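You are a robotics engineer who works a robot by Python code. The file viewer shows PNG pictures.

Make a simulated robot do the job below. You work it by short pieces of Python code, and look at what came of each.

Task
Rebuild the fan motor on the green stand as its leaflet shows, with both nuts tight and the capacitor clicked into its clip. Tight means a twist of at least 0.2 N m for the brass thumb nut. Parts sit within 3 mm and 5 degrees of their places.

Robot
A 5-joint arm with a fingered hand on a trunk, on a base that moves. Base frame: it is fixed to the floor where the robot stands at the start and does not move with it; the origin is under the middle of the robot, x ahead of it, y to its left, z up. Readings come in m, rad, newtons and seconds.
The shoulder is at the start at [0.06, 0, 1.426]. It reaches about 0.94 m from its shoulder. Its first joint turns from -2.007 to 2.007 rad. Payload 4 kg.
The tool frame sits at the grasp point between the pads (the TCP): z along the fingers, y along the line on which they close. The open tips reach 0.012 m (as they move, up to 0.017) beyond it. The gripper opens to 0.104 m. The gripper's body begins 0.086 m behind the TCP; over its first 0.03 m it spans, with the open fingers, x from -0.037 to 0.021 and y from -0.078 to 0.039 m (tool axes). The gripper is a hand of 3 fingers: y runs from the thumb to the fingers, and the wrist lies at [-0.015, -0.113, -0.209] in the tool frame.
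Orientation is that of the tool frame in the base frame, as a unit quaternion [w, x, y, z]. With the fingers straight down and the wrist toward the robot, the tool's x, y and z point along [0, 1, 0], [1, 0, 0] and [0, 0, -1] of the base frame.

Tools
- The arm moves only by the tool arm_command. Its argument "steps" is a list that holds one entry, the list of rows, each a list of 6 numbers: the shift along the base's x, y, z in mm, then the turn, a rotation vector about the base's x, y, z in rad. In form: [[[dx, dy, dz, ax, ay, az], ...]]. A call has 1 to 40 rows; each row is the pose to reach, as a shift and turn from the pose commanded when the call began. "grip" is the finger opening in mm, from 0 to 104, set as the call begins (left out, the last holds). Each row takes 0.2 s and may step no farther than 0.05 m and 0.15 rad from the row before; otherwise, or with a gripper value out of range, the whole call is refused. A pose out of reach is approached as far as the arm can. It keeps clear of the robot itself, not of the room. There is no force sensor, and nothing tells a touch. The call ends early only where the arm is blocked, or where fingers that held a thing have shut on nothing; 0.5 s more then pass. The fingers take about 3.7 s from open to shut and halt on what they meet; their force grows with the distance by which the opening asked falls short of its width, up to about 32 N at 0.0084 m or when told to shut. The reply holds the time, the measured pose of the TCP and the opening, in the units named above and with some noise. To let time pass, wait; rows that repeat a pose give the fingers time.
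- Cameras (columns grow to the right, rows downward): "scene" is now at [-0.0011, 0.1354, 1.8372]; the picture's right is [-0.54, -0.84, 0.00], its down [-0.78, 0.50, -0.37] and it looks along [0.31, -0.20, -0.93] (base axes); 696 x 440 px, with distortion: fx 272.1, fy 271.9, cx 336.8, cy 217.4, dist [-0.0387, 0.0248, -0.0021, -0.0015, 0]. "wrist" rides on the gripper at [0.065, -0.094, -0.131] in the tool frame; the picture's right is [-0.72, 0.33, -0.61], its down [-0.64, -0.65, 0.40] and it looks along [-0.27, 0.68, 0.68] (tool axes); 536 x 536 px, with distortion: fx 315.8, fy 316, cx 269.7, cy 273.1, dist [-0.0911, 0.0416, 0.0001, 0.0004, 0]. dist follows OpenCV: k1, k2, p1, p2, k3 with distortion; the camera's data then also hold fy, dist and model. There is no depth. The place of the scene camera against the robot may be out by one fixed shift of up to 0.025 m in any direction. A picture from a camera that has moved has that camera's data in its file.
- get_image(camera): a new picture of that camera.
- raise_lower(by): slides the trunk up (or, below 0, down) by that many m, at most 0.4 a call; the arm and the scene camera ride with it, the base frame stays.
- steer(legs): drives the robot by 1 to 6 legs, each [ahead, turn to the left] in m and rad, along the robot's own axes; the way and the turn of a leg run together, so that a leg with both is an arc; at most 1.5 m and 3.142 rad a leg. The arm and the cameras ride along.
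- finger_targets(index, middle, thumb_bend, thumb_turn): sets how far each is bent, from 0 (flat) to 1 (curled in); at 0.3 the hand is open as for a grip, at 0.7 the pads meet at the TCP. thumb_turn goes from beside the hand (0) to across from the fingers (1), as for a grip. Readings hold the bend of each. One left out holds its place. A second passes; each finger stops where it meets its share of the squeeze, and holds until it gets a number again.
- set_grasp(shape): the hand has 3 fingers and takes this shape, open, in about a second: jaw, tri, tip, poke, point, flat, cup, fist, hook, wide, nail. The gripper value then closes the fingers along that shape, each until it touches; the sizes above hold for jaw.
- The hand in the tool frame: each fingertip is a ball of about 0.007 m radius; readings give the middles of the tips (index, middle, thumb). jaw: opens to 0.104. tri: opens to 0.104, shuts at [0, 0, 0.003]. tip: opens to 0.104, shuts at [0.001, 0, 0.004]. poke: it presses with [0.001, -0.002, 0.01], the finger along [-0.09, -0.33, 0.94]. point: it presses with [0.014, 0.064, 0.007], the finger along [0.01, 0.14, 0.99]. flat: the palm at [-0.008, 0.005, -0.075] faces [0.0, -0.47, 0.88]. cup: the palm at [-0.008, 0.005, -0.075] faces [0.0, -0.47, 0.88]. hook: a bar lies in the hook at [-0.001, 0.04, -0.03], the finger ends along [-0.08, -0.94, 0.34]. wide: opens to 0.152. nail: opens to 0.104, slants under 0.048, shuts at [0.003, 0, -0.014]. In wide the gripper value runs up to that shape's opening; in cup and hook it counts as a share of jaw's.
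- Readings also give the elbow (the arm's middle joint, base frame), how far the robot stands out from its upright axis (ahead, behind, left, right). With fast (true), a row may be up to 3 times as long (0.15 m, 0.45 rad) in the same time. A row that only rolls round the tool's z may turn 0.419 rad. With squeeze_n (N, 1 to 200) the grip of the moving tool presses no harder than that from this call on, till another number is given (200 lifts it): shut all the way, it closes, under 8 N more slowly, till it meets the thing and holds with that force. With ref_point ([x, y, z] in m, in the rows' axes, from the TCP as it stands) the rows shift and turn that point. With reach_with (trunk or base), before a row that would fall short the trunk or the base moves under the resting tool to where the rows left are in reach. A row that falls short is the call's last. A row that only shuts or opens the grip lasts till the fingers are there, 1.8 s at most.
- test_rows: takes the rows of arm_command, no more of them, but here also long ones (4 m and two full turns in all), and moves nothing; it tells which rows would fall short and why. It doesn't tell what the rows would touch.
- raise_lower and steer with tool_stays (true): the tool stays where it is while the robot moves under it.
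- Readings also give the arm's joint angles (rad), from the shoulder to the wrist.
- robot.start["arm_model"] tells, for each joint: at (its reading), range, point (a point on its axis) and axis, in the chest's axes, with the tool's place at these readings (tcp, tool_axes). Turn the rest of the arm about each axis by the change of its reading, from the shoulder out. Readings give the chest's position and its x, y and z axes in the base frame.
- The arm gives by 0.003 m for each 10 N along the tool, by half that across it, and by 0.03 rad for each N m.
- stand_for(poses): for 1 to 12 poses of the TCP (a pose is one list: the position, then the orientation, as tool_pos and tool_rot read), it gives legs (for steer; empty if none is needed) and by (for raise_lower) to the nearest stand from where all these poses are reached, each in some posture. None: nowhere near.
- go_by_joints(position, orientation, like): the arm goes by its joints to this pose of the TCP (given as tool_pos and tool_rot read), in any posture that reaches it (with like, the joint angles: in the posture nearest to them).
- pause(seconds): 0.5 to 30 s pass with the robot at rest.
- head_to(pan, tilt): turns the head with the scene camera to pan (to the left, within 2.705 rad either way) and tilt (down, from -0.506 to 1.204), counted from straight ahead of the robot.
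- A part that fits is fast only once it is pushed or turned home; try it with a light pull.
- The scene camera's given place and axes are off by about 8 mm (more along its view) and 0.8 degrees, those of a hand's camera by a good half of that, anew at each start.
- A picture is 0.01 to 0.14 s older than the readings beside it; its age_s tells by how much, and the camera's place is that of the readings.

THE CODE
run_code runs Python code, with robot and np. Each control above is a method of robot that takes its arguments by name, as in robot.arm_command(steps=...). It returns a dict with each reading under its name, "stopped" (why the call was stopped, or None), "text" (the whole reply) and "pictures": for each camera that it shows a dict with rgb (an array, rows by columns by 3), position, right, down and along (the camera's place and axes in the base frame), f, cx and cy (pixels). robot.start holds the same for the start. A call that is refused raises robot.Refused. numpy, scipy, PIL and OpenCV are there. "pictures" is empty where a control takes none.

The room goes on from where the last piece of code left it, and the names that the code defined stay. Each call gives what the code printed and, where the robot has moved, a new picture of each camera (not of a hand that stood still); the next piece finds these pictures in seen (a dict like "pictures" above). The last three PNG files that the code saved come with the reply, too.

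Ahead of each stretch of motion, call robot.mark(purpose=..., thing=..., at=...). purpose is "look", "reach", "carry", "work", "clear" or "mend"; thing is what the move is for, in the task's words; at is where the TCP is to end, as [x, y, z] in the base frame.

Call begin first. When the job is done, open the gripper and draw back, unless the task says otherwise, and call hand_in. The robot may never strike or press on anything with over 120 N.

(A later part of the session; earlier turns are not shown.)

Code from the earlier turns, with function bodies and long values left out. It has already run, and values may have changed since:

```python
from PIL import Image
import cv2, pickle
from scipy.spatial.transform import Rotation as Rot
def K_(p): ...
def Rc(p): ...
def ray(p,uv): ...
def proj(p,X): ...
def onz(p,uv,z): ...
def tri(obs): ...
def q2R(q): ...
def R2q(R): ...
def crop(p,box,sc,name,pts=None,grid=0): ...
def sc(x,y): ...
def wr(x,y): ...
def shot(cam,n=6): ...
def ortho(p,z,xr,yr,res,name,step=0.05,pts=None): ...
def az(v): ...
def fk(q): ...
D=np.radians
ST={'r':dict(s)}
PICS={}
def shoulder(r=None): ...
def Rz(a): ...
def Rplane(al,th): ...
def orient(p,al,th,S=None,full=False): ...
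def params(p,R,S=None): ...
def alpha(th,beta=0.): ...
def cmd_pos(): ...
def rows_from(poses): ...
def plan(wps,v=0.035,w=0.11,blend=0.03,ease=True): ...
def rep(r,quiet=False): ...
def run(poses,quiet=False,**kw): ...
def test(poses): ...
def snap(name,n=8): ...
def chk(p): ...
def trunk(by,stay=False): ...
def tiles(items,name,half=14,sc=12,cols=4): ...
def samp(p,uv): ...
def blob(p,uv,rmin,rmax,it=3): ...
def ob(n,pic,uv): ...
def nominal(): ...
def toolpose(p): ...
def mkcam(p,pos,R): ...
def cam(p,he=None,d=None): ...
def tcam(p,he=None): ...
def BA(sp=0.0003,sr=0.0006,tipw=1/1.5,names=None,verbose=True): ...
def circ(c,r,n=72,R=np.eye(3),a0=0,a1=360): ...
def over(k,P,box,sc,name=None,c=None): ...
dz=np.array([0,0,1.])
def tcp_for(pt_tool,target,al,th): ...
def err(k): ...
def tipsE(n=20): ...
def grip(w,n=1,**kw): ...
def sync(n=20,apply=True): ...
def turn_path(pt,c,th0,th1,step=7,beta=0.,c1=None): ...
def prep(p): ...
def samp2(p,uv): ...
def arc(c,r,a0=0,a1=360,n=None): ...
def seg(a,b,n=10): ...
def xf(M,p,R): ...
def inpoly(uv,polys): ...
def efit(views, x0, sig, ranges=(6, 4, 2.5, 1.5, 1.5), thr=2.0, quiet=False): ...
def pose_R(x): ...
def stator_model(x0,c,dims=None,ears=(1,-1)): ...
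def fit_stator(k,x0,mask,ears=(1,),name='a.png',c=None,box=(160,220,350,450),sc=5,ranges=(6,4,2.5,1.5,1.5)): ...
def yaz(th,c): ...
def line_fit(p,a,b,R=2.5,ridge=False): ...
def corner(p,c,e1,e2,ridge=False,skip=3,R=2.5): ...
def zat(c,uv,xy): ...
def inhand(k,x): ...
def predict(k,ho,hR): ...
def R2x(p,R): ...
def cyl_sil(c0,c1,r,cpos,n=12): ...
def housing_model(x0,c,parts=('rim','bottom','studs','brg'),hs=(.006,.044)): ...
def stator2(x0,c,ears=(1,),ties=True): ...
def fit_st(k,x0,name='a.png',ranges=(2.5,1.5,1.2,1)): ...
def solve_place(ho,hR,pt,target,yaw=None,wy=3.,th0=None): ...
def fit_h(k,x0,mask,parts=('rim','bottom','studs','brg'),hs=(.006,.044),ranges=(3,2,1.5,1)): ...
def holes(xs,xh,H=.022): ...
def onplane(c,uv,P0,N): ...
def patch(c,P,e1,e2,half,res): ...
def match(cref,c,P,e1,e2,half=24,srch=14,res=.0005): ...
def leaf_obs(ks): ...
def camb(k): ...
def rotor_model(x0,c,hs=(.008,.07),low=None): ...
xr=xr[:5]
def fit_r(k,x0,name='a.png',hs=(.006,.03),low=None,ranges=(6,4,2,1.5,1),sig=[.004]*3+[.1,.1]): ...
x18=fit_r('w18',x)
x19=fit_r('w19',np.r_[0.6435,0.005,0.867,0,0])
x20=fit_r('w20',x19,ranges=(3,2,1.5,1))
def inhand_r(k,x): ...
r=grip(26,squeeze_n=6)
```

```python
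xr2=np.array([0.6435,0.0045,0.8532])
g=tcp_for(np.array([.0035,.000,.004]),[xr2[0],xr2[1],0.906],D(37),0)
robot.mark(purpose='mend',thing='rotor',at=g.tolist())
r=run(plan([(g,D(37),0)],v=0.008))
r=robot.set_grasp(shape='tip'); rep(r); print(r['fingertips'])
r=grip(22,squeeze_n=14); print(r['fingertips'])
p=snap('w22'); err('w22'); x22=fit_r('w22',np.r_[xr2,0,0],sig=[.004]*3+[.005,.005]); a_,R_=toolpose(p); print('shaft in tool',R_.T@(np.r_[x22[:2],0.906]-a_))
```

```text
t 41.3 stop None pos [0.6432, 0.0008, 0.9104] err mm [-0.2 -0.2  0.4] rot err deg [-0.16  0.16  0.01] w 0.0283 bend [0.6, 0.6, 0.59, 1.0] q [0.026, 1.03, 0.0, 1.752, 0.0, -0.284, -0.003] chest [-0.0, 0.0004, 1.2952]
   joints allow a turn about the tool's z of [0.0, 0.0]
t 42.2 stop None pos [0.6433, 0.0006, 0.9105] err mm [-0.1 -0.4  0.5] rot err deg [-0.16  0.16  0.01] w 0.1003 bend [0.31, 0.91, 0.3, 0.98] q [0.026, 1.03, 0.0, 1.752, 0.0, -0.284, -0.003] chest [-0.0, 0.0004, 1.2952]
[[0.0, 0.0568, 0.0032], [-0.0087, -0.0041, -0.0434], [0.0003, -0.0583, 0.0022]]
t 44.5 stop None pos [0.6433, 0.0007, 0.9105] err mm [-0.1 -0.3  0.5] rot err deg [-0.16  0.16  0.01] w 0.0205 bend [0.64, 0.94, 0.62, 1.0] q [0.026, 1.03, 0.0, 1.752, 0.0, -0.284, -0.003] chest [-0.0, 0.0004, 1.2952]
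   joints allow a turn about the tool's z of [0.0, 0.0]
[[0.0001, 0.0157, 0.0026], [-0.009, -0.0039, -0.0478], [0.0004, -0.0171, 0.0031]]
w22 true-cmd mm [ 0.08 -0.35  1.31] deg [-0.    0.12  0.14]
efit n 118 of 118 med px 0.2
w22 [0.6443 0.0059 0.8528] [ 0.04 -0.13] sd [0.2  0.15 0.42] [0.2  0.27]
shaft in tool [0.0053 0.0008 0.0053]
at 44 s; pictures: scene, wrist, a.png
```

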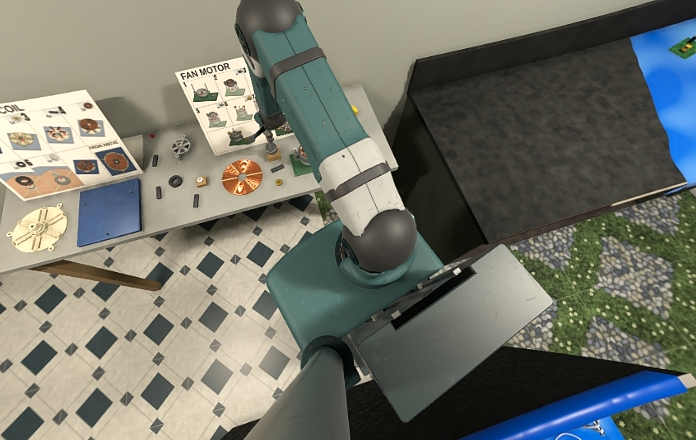

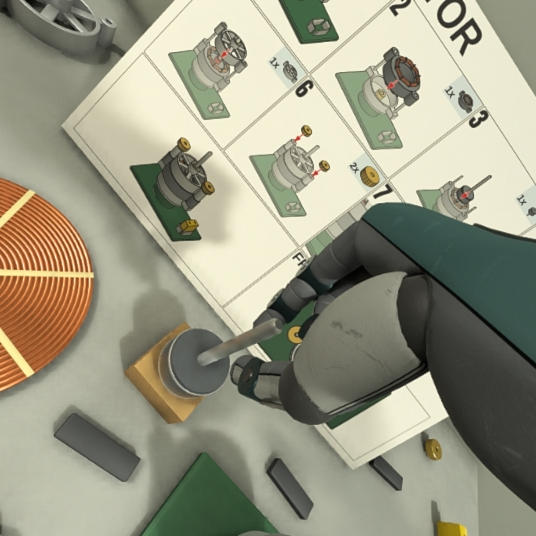

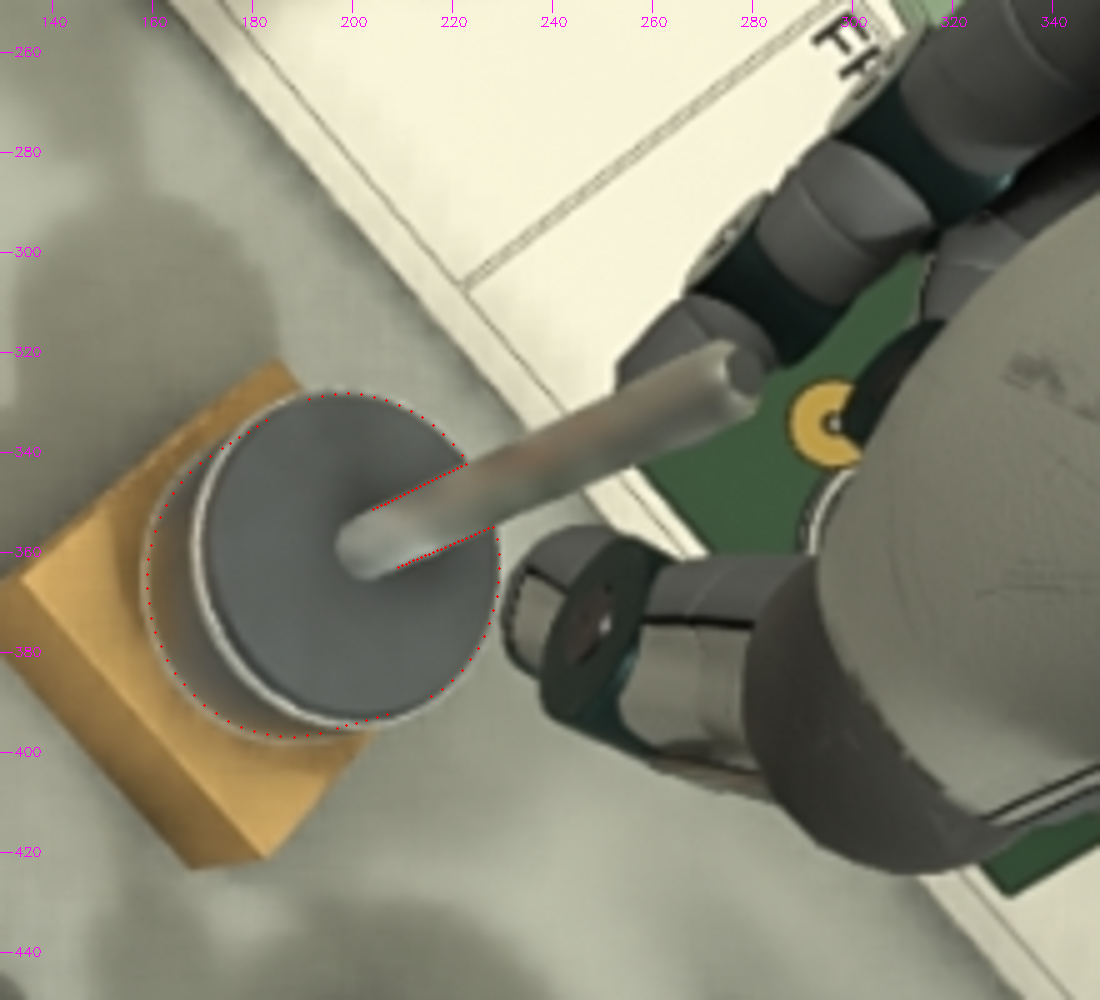

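```python
robot.mark(purpose='reach',thing='rotor',at=[0.6447,0.0058,0.920])
d=R_@np.array([0.0050,0.0013,0]); r=run(plan([(ST['p']+[d[0],d[1],0.010],)],v=0.006)); print(r['fingertips'])
p=snap('w23'); err('w23'); x23=fit_r('w23',np.r_[xr2,0,0],sig=[.004]*3+[.005,.005],hs=(.006,.045)); a_,R_=toolpose(p); print('shaft in tool',R_.T@(np.r_[x23[:2],0.918]-a_))
```

```text
t 45.3 stop None pos [0.647, 0.0062, 0.9207] err mm [2.2 0.2 0.7] rot err deg [ 0.16  0.16 -0.15] w 0.0225 bend [0.61, 0.93, 0.62, 1.0] q [0.016, 1.007, 0.0, 1.756, 0.0, -0.265, 0.003] chest [-0.0, 0.0005, 1.2952]
   joints allow a turn about the tool's z of [0.0, 0.0]
[[-0.0001, 0.0185, 0.0035], [-0.0076, -0.0045, -0.0472], [0.0003, -0.0194, 0.0027]]
w23 true-cmd mm [2.07 0.21 1.81] deg [ 0.24  0.07 -0.18]
efit n 115 of 118 med px 0.2
w23 [0.646  0.0057 0.8534] [ 0.01 -0.05] sd [0.2  0.16 0.45] [0.19 0.24]
shaft in tool [-0.0005 -0.0009  0.0038]
at 45 s; pictures: scene, wrist, a.png
```

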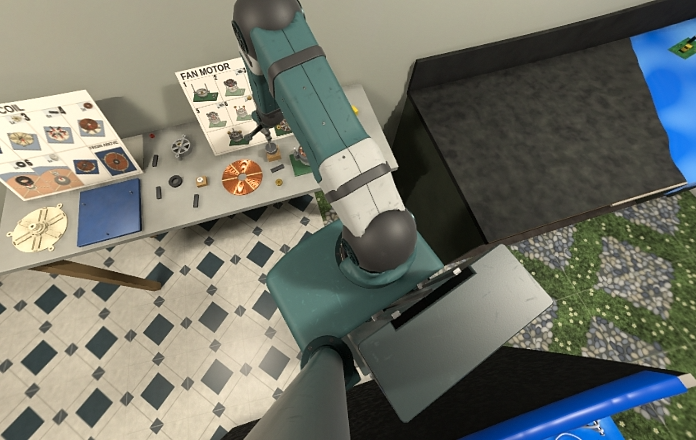

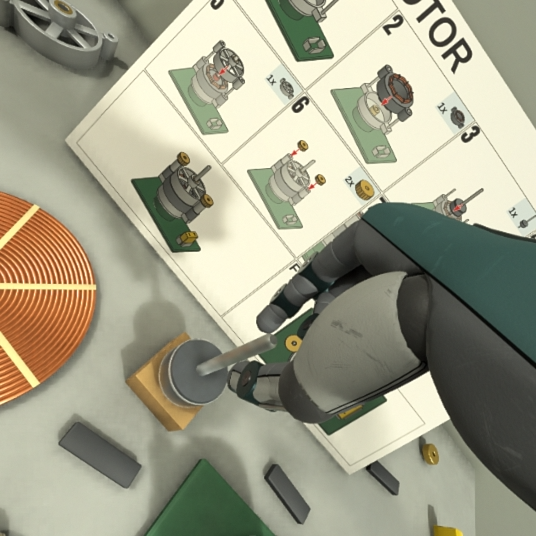

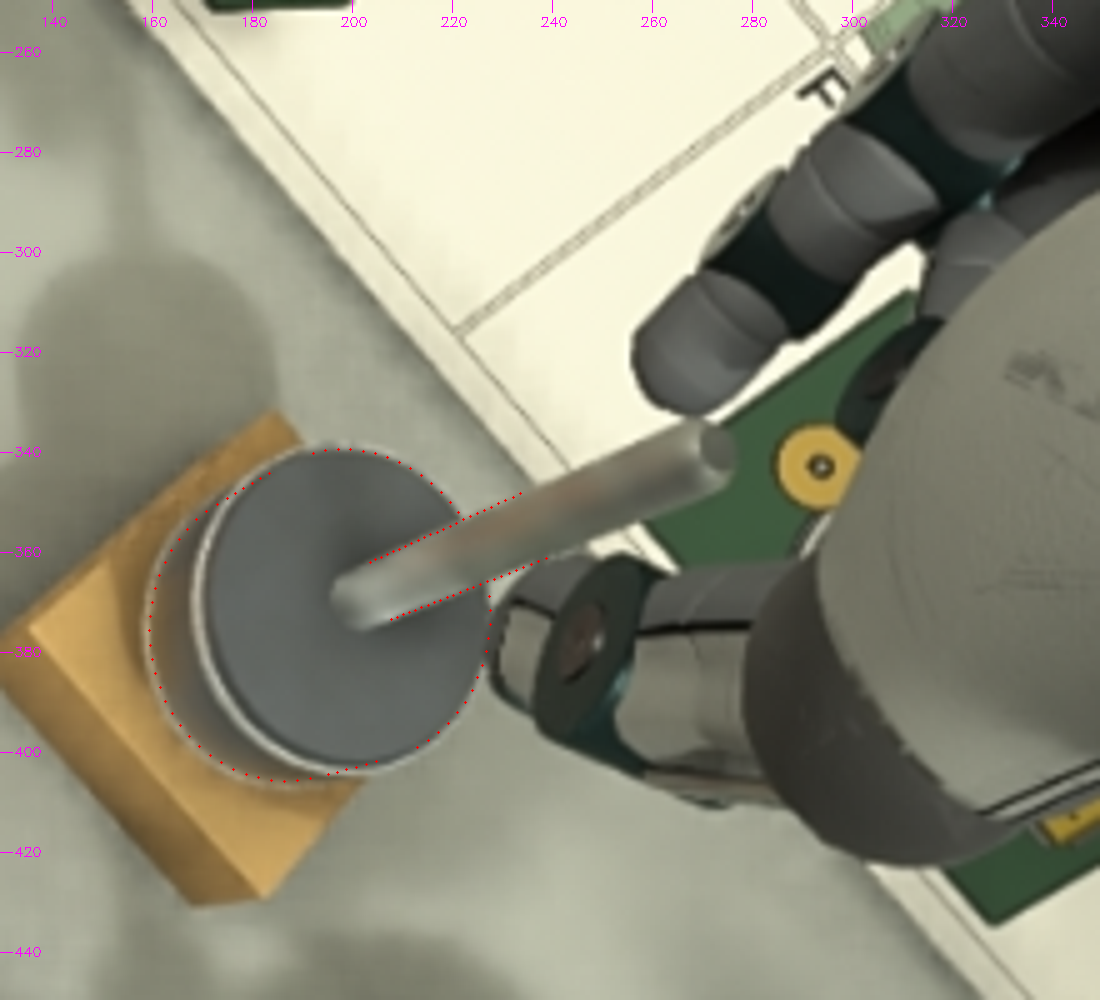

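```python
r=run([(ST['p']+[-.0003,-.0003,-.002],ST['R'])],grip=0,squeeze_n=10); print(r['fingertips'])
p=snap('w24'); x24=fit_r('w24',x23,name=None)
robot.mark(purpose='carry',thing='rotor',at=[0.542,-0.1,0.94])
r=run(plan([(ST['p']+[0,0,.012],)],v=0.005)); print(r['fingertips'])
p=snap('w25'); err('w25'); x25=fit_r('w25',x24+[0,0,.012,0,0],name=None)
for k,x in(('w24',x24),('w25',x25)):
    o,R_=inhand_r(k,x); print(k,o,R_[:,2],'at pinch',o+R_[:,2]*(o[2]-.004))
Image.fromarray(np.hstack([crop(PICS[k],(150,290,310,420),5,None) for k in('w24','w25')])).save('a.png')
```

```text
t 46.0 stop None pos [0.646, 0.0044, 0.9187] err mm [ 1.5 -1.3  0.7] rot err deg [ 0.16  0.16 -0.15] w 0.0106 bend [0.65, 0.93, 0.67, 1.0] q [0.017, 1.011, 0.0, 1.756, 0.0, -0.269, 0.003] chest [-0.0001, 0.0003, 1.2952]
   joints allow a turn about the tool's z of [0.0, 0.0]
[[0.0005, 0.0129, 0.0038], [-0.0076, -0.0045, -0.0472], [0.0001, -0.0127, 0.0032]]
efit n 118 of 118 med px 0.11
w24 [0.6449 0.0077 0.8531] [-2.19 -2.96] sd [0.42 0.31 0.53] [0.82 1.08]
t 47.4 stop None pos [0.6452, 0.0055, 0.9296] err mm [ 0.7 -0.2 -0.4] rot err deg [ 0.18  0.16 -0.15] w 0.0058 bend [0.68, 0.99, 0.69, 1.0] q [0.017, 0.981, 0.0, 1.773, 0.0, -0.257, 0.003] chest [0.0002, 0.0004, 1.2952]
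   joints allow a turn about the tool's z of [0.0, 0.0]
[[0.0008, 0.0089, 0.0032], [-0.0086, -0.003, -0.056], [0.0003, -0.0076, 0.0023]]
w25 true-cmd mm [ 1.26 -0.28  1.63] deg [ 0.21  0.15 -0.11]
efit n 118 of 118 med px 0.12
w25 [0.6446 0.0062 0.8649] [-2.15 -1.14] sd [0.43 0.31 0.52] [0.84 1.22]
w24 [ 0.0006 -0.0021  0.0665] [ 0.0417 -0.0551 -0.9976] at pinch [ 0.0032 -0.0055  0.0041]
w25 [ 0.0006 -0.0011  0.0668] [ 0.0406 -0.0234 -0.9989] at pinch [ 0.0031 -0.0025  0.0041]
at 47 s; pictures: scene, wrist, a.png
```

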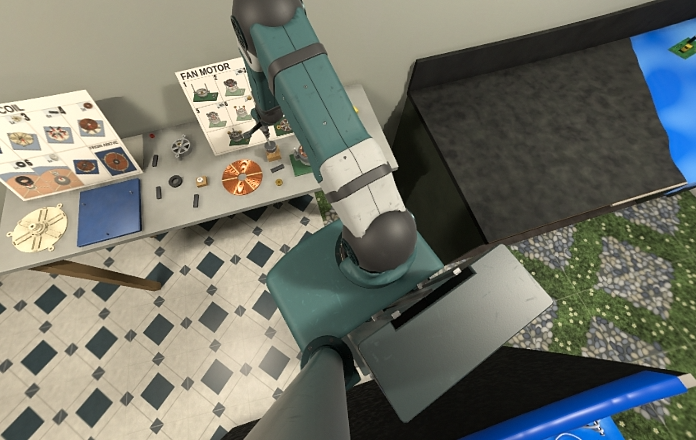

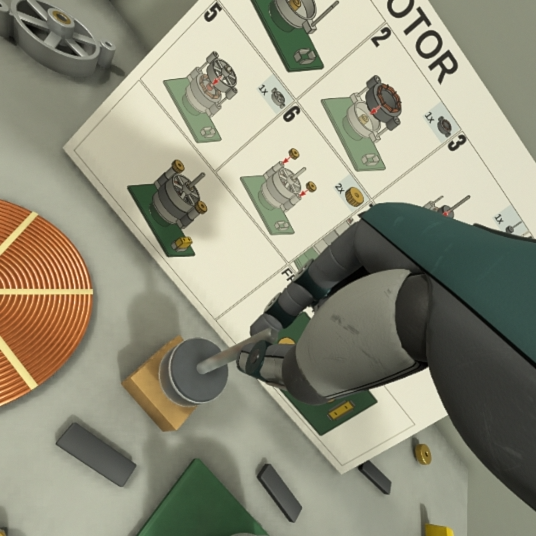

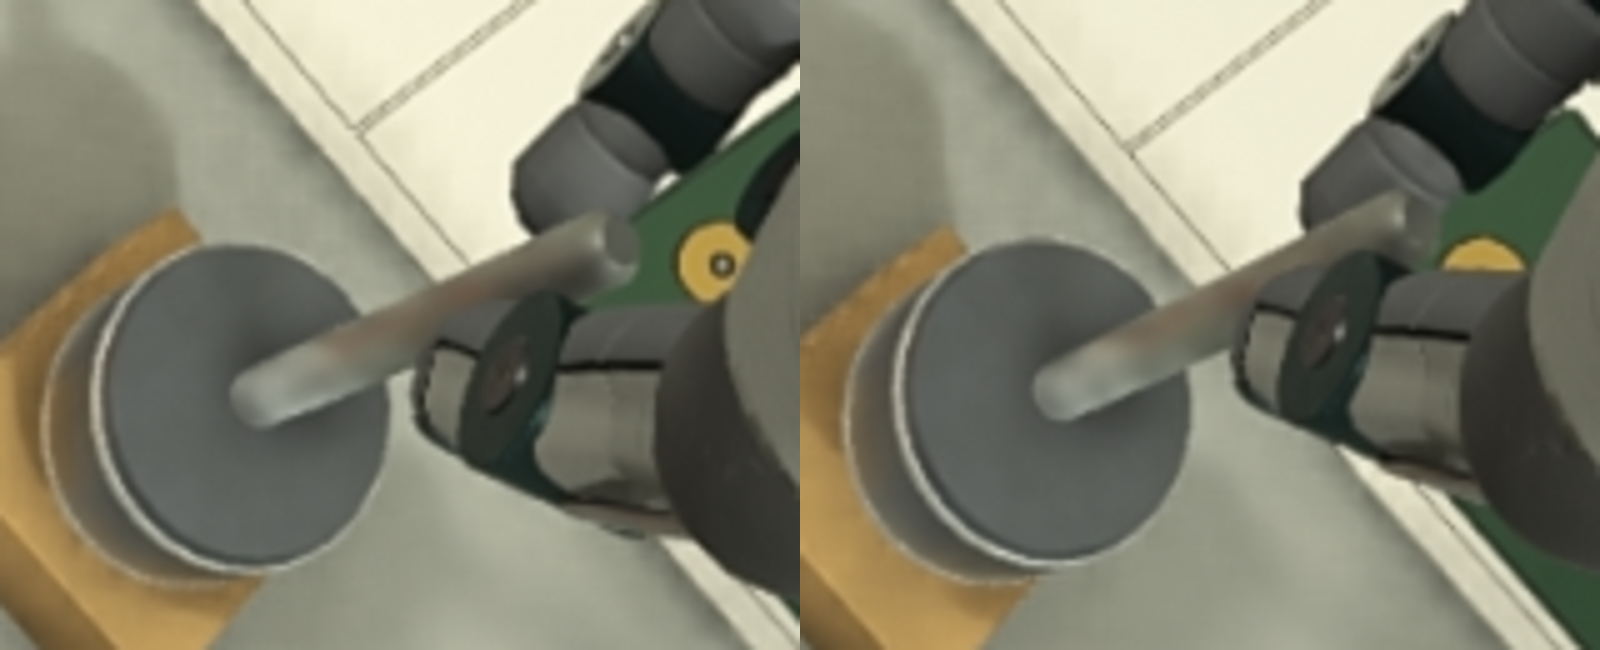

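```python
p0=ST['p'].copy()
r=run(plan([(p0+[0,0,.03],)],v=0.012)); print(r['fingertips'])
p=snap('w26'); x26=fit_r('w26',x25+[0,0,.03,0,0],name='b.png'); o,R_=inhand_r('w26',x26); print(o)
if abs(o[2]-0.0668)<0.003 and r['width']>0.003:
    r=run(plan([(np.r_[p0[:2],1.018],),([0.60,-0.075,1.018],),([0.5415,-0.1005,1.012],)],v=0.022,blend=0.03)); print(r['fingertips'])
    p=snap('w27'); err('w27'); a_,R_=toolpose(p); x27=fit_r('w27',np.r_[a_+R_@o,0,0],name=None); print(inhand_r('w27',x27)[0])
    crop(p,(60,260,340,500),4,'a.png',grid=20)
```

```text
t 48.7 stop None pos [0.6449, 0.0044, 0.9603] err mm [ 0.4 -1.3  0.3] rot err deg [ 0.1   0.08 -0.23] w 0.0058 bend [0.68, 1.0, 0.69, 1.0] q [0.019, 0.904, 0.0, 1.808, 0.0, -0.215, 0.002] chest [0.0003, 0.0004, 1.2952]
   joints allow a turn about the tool's z of [0.0, 0.0]
[[0.0008, 0.0089, 0.0032], [-0.0091, -0.0017, -0.0598], [0.0003, -0.0076, 0.0023]]
efit n 116 of 118 med px 0.13
w26 [0.6443 0.0064 0.8952] [-1.85 -1.67] sd [0.42 0.31 0.52] [0.83 1.18]
[ 0.002  -0.0014  0.0659]
t 51.5 stop None pos [0.5412, -0.0999, 1.0092] err mm [-0.3  0.6 -2.8] rot err deg [-0.16 -0.15  0.04] w 0.0058 bend [0.68, 1.0, 0.69, 1.0] q [0.237, 0.642, 0.0, 2.189, 0.0, -0.339, -0.002] chest [0.0002, 0.0003, 1.2952]
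   joints allow a turn about the tool's z of [0.0, 0.0]
[[0.0008, 0.0089, 0.0032], [-0.0091, -0.0017, -0.0598], [0.0003, -0.0076, 0.0023]]
w27 true-cmd mm [ 0.63 -0.67 -1.01] deg [ 0.1  -0.1   0.14]
efit n 117 of 118 med px 0.22
w27 [ 0.5413 -0.0985  0.9482] [3.3  3.19] sd [0.27 0.29 0.42] [1.23 1.11]
[ 0.0023 -0.0015  0.0628]
at 52 s; pictures: scene, wrist, b.png, a.png
```

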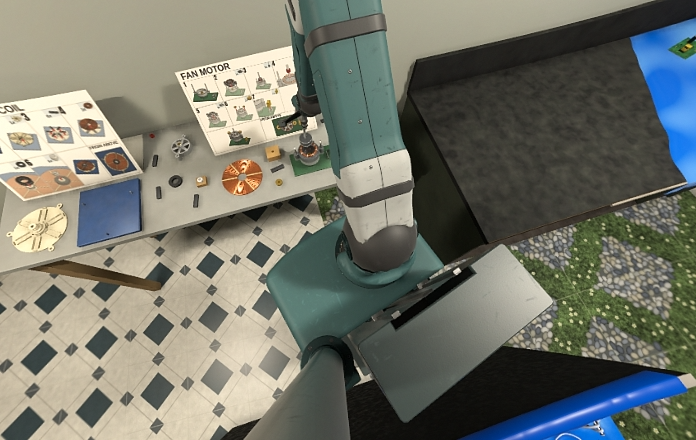

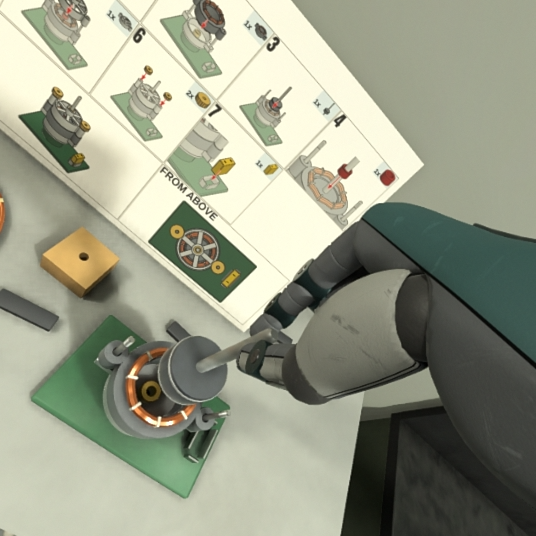

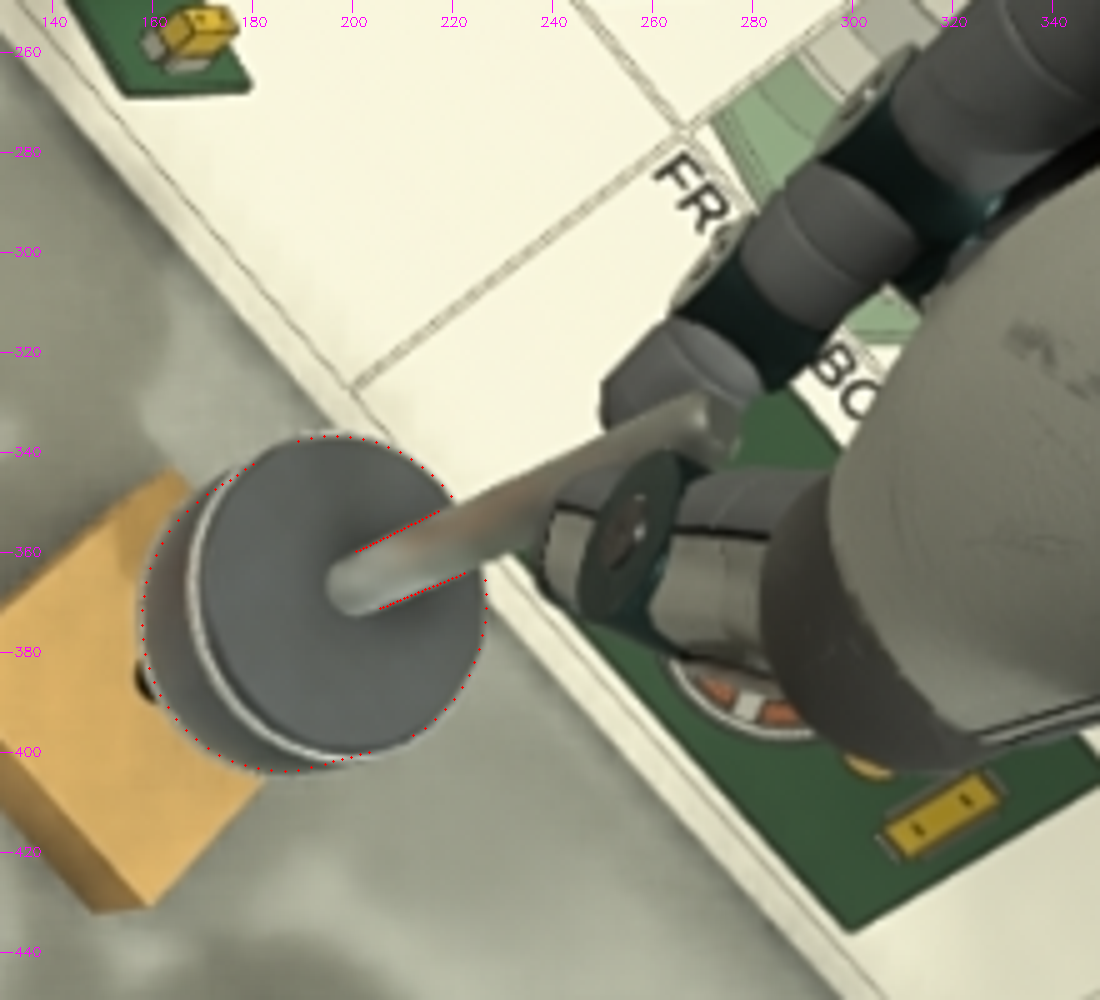

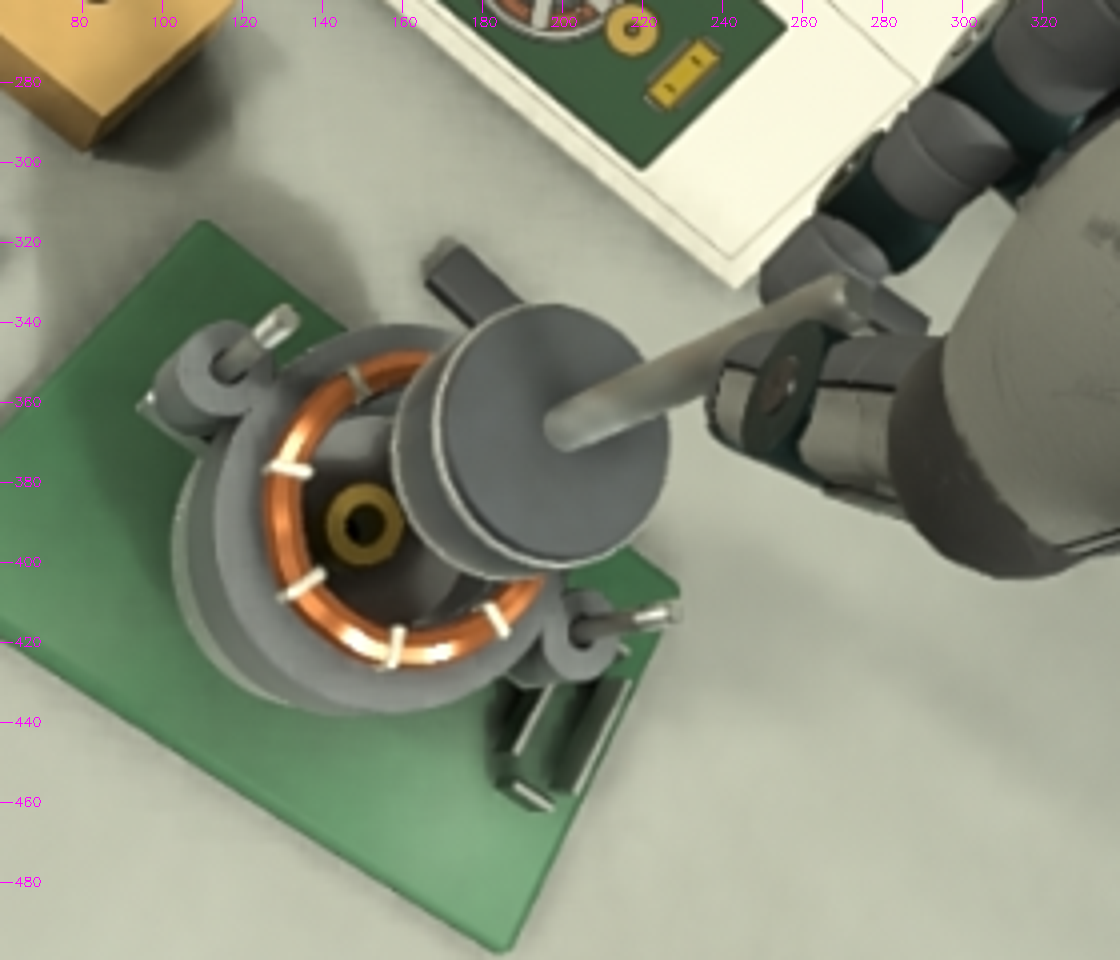

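```python
def fit_rh(k,pin=(.0005,.0005,.003),zb=.0667,x0=(.001,0),name=None):
    c=tcam(k); pin=np.array(pin); a=az(c['position']-[0,0,zb])
    def pose(x):
        o=np.array([x[0],x[1],x[2]]); u=o-pin-[x[3],x[4],0]; u/=np.linalg.norm(u); ax=np.cross(dz,u); return o,Rot.from_rotvec(ax).as_matrix()
    def fn(x,c_):
        o,R=pose(x); cl=R.T@(c['position']-o)
        return xf(np.vstack([arc([0,0,0],.0212,a+90,a+165,14),arc([0,0,0],.0212,a+195,a+270,14),arc([0,0,.0212],.0212,a-80,a+80,30),cyl_sil([0,0,-.004],[0,0,-.05],.004,cl,30),cyl_sil([0,0,-.05],[0,0,-.072],.004,cl,14)]),o,R)
    mk=[[(234,372),(236,350),(246,343.5),(256,341),(264,338),(300,340),(300,420)]]
    x,sd=efit([(c,fn,mk)],[x0[0],x0[1],zb,0,0],[.003,.003,.0003,.0005,.0005],ranges=(4,2,1.5,1),quiet=True); o,R=pose(x)
    print(k,'body',(o*1000).round(2),'pinch',((pin[:2]+x[3:])*1000).round(2),'lean deg',np.degrees(R[:2,2]).round(2),'tip',((o+R[:,2]*.043)*1000).round(2))
    if name: crop(c,(140,300,300,420),7,name,pts=proj(c,fn(x,c)[:,:3]))
    return o,R
fit_rh('w23',pin=(-.0005,-.0009,.003),zb=.0685); fit_rh('w25'); fit_rh('w26'); o,Rr=fit_rh('w27',name='a.png')
def stator3(x0,c):
    f=stator2(x0,c,ears=(1,-1))
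    def fn(x,c_):
        cl=pose_R(x).T@(c_['position']-x[:3]); return np.vstack([f(x,c_),xf(np.vstack([cyl_sil([.047*e,0,.012],[.047*e,0,.036],.0025,cl,10) for e in(1,-1)]),x[:3],pose_R(x))])
    return fn
def fit_seated(k,mask,x0=None,name='b.png',box=(80,300,280,460),sc=6,ranges=(3,2,1.5,1)):
    c=cam(k); x0=np.r_[0.542,-0.1004,0.874,0,0,D(74.2)] if x0 is None else x0; fn=stator3(x0,c); x,sd=efit([(c,fn,mask)],x0,[.002,.002,.001,.002,.002,.01],ranges=ranges)
    print('stator',x[:3],np.degrees(x[3:]).round(2)); 
    if name: over(k,[fn(x,c)[:,:3]],box,sc,name)
    return x
RM=[cv2.convexHull(np.array([(156,372),(160,355),(180,338),(200,333),(222,345),(275,325),(280,345),(229,365),(222,390),(200,403),(180,406),(163,394)],np.float32))[:,0]]
xs27=fit_seated('w27',RM); print('bearing',onz(cam('w27'),blob('w27',(150.5,390.5),3,7)[0],xs27[2]-.0285))
a_,R_=toolpose(PICS['w27']); print('tip',a_+R_@(o+Rr[:,2]*.043),'body',a_+R_@o)
```

```text
w23 body [-1.1  -0.29 69.73] pinch [-0.57 -1.04] lean deg [-0.45  0.64] tip [ -1.44   0.19 112.72]
w25 body [-0.35  0.23 68.76] pinch [0.96 0.77] lean deg [-1.14 -0.47] tip [ -1.2   -0.12 111.75]
w26 body [ 0.94  0.   67.9 ] pinch [1.02 0.72] lean deg [-0.07 -0.64] tip [  0.89  -0.48 110.9 ]
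w27 body [ 2.01 -1.19 64.48] pinch [0.84 1.02] lean deg [ 1.09 -2.05] tip [  2.83  -2.73 107.44]
efit n 249 of 314 med px 0.23
stator [ 0.5407 -0.1013  0.8745] [ 0.08  0.03 74.83]
bearing [ 0.5412 -0.1016  0.846 ]
tip [ 0.5403 -0.0976  0.9035] body [ 0.5415 -0.0988  0.9465]
at 52 s; pictures: a.png, b.png
```

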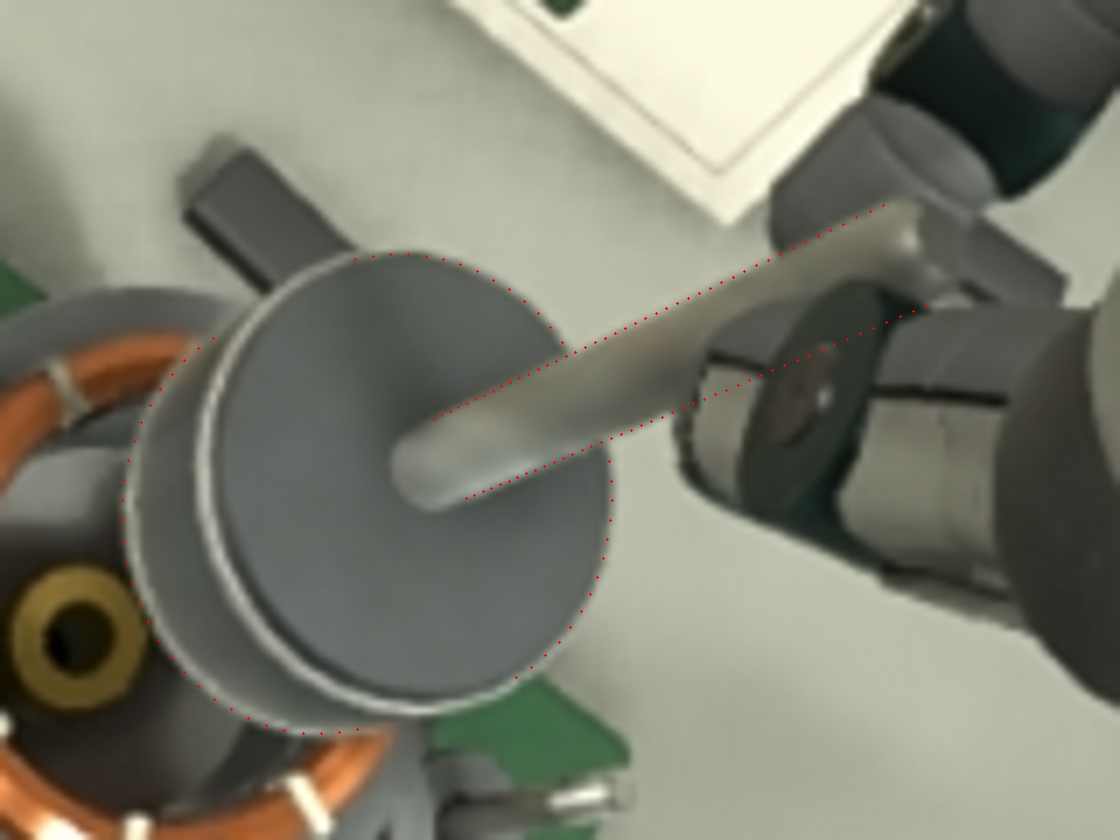

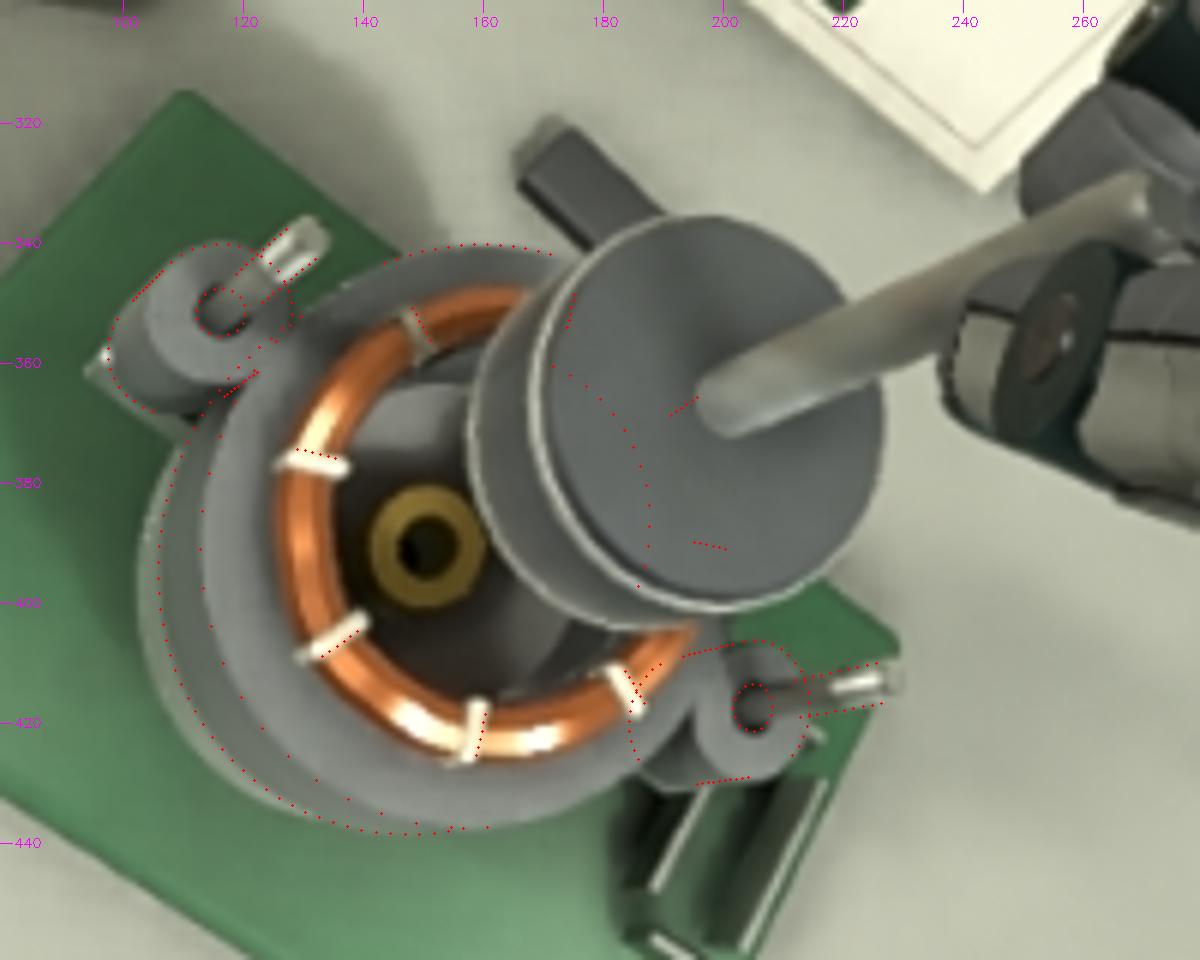

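```python
ob_=np.array([.0013,-.0004,.0667]); e_=a_-ST['p']
g=tcp_for(ob_,[0.541,-0.1014,0.899],D(37.8),0)-e_*[1,1,0]
r=run(plan([(g+[0,0,.03],D(37.8),0),(g,)],v=0.012,blend=0.005)); print(r['fingertips'])
p=snap('w28'); err('w28')
xs28=fit_seated('w28',RM,name='b.png',box=(100,290,290,450)); o,Rr=fit_rh('w28')
a_,R_=toolpose(p); c=tcam('w28'); o2=c['position']+(o-c['position'])*(.0667-c['position'][2])/(o[2]-c['position'][2]); print(o2,'body',a_+R_@o2,'pinch',a_+R_@[.0009,.0009,.003])
```

```text
t 53.0 stop None pos [0.5388, -0.1014, 0.9644] err mm [-0.7  0.5 -1.3] rot err deg [ 0.25 -0.05 -0.2 ] w 0.0069 bend [0.69, 1.0, 0.69, 1.0] q [0.241, 0.778, 0.0, 2.159, 0.0, -0.454, 0.005] chest [0.0003, 0.0003, 1.2952]
   joints allow a turn about the tool's z of [0.0, 0.0]
[[0.001, 0.0097, 0.0035], [-0.0091, -0.0017, -0.0598], [0.0, -0.0084, 0.0026]]
w28 true-cmd mm [ 1.02  0.08 -1.29] deg [ 0.29  0.13 -0.25]
efit n 248 of 314 med px 0.25
stator [ 0.5414 -0.1002  0.8736] [-0.01  0.05 74.66]
w28 body [ 1.76 -1.85 64.01] pinch [0.58 1.29] lean deg [ 1.11 -2.94] tip [  2.59  -4.06 106.94]
[ 0.0009 -0.0006  0.0667] body [ 0.5409 -0.1007  0.8977] pinch [ 0.5417 -0.1011  0.9614]
at 53 s; pictures: scene, wrist, b.png
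```

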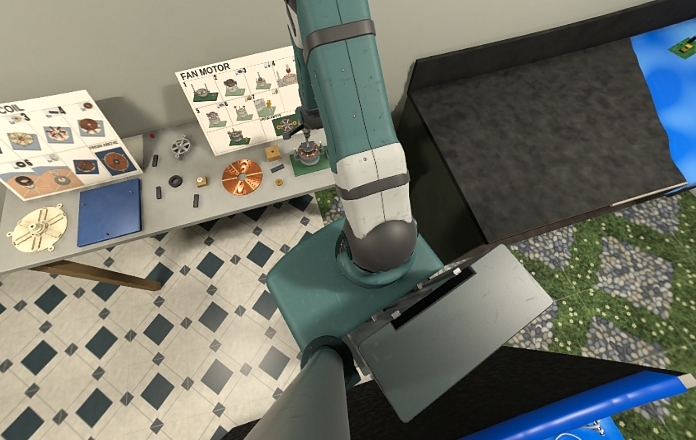

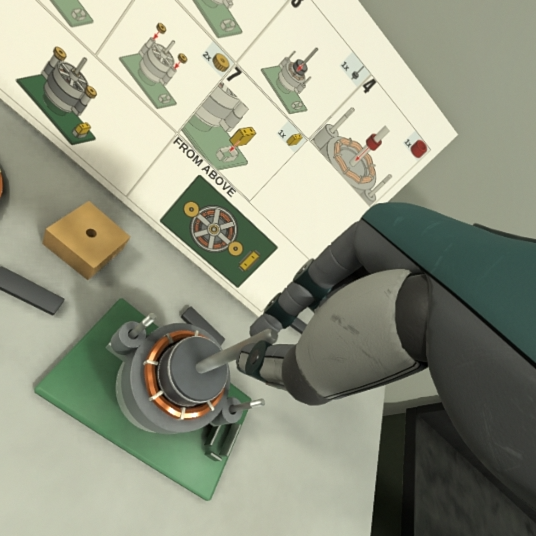

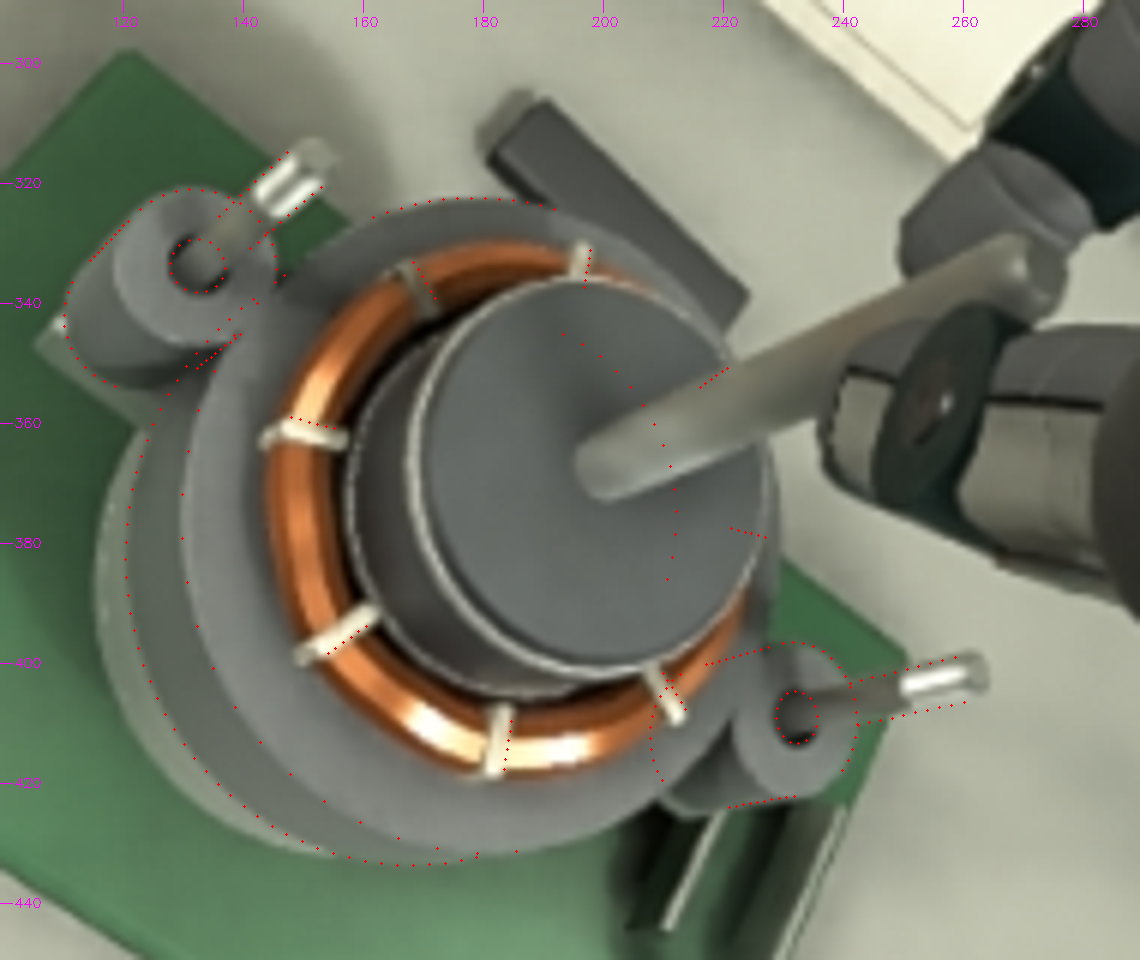

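```python
p0=ST['p'].copy()
r=run(plan([(p0+[.001,.0001,-.003],),(p0+[.001,.0001,-.020],)],v=0.004,blend=0.002)); print(r['fingertips'])
p=snap('w29'); err('w29')
xs29=fit_seated('w29',RM,name='b.png',box=(110,290,300,450)); o,Rr=fit_rh('w29')
```

```text
t 54.6 stop None pos [0.5409, -0.1024, 0.9455] err mm [ 0.4 -0.6 -0.2] rot err deg [ 0.25 -0.05 -0.24] w 0.0072 bend [0.69, 1.0, 0.69, 1.0] q [0.239, 0.834, 0.0, 2.133, 0.0, -0.483, 0.005] chest [0.0003, 0.0003, 1.2952]
   joints allow a turn about the tool's z of [0.0, 0.0]
[[0.001, 0.0097, 0.0035], [-0.0091, -0.0017, -0.0598], [0.0, -0.0084, 0.0026]]
w29 true-cmd mm [1.94 1.46 0.32] deg [ 0.49  0.05 -0.2 ]
efit n 238 of 314 med px 0.21
stator [ 0.5421 -0.0989  0.8742] [ 0.05  0.14 74.53]
w29 body [ 1.93 -2.98 60.04] pinch [0.71 0.78] lean deg [ 1.22 -3.76] tip [  2.85  -5.8  102.93]
at 55 s; pictures: scene, wrist, b.png
```

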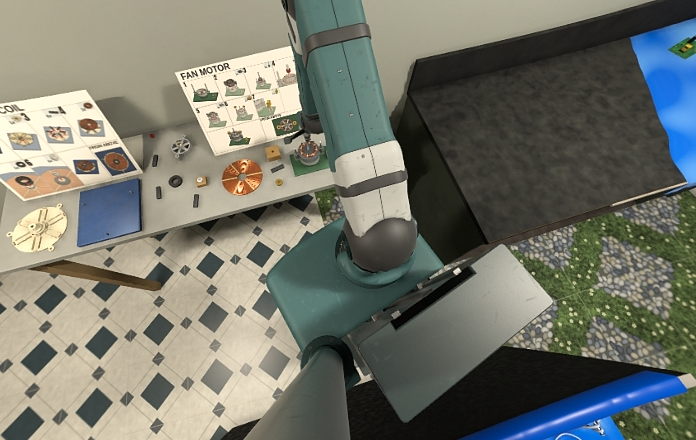

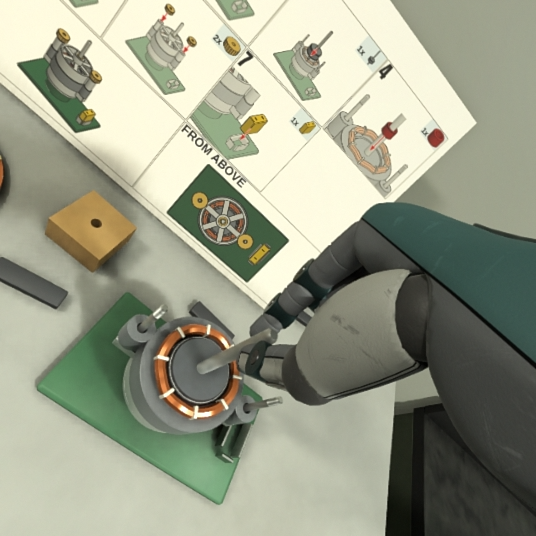

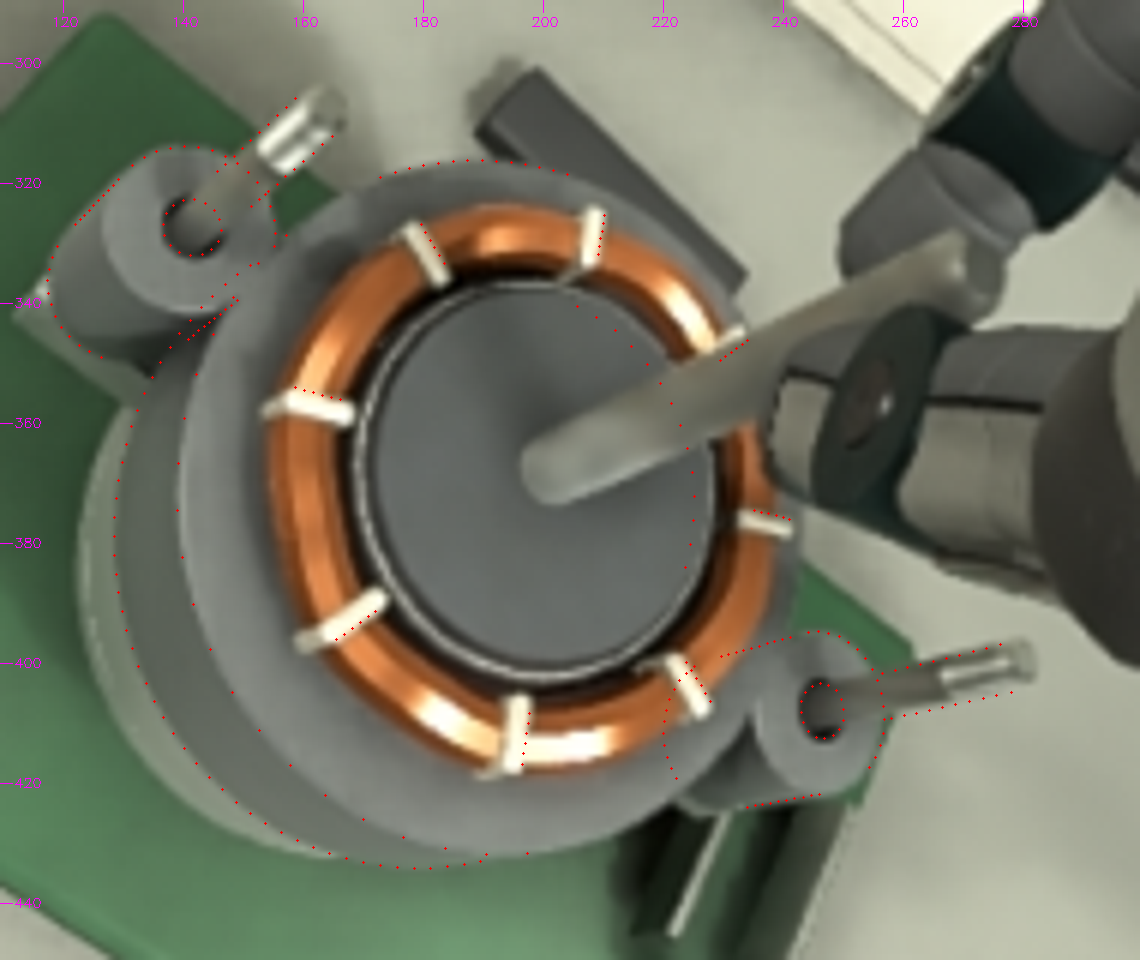

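```python
r=run(plan([(ST['p']+[-.0003,-.0002,-.007],)],v=0.003)); print(r['fingertips'])
p=snap('w30'); err('w30')
RM2=[[(225,345),(280,322),(290,345),(300,420),(245,380),(232,362),(205,376),(192,366),(198,357)]]
def rotor_top(k,xs,name='a.png',box=(110,290,300,450),mask=RM2,sc=6):
    c=cam(k); fn=lambda x,c_: np.vstack([arc(x[:3],x[3],n=60)])
    x,sd=efit([(c,fn,mask)],np.r_[xs[:3],.021],[.0007,.0007,.003,.0003],ranges=(2,1.5,1)); print('rotor top rel. stator mm',((x[:3]-xs[:3])*1000).round(2),x[3]); over(k,[fn(x,c)[:,:3]],box,sc,name); return x
xs30=fit_seated('w30',RM2,name=None); rotor_top('w30',xs30);
```

```text
t 55.6 stop None pos [0.5408, -0.102, 0.9386] err mm [ 0.6 -0.  -0.1] rot err deg [ 0.25 -0.05 -0.21] w 0.0072 bend [0.69, 1.0, 0.69, 1.0] q [0.241, 0.852, 0.0, 2.124, 0.0, -0.494, 0.005] chest [0.0003, 0.0003, 1.2952]
   joints allow a turn about the tool's z of [0.0, 0.0]
[[0.001, 0.0097, 0.0035], [-0.0091, -0.0017, -0.0598], [0.0, -0.0084, 0.0026]]
w30 true-cmd mm [0.95 0.13 2.64] deg [ 0.3   0.17 -0.25]
efit n 249 of 314 med px 0.27
stator [ 0.5405 -0.1009  0.8757] [ 0.05  0.02 74.59]
efit n 54 of 60 med px 0.38
rotor top rel. stator mm [-0.09  0.    1.21] 0.02119261041916063
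at 56 s; pictures: scene, wrist, a.png
```

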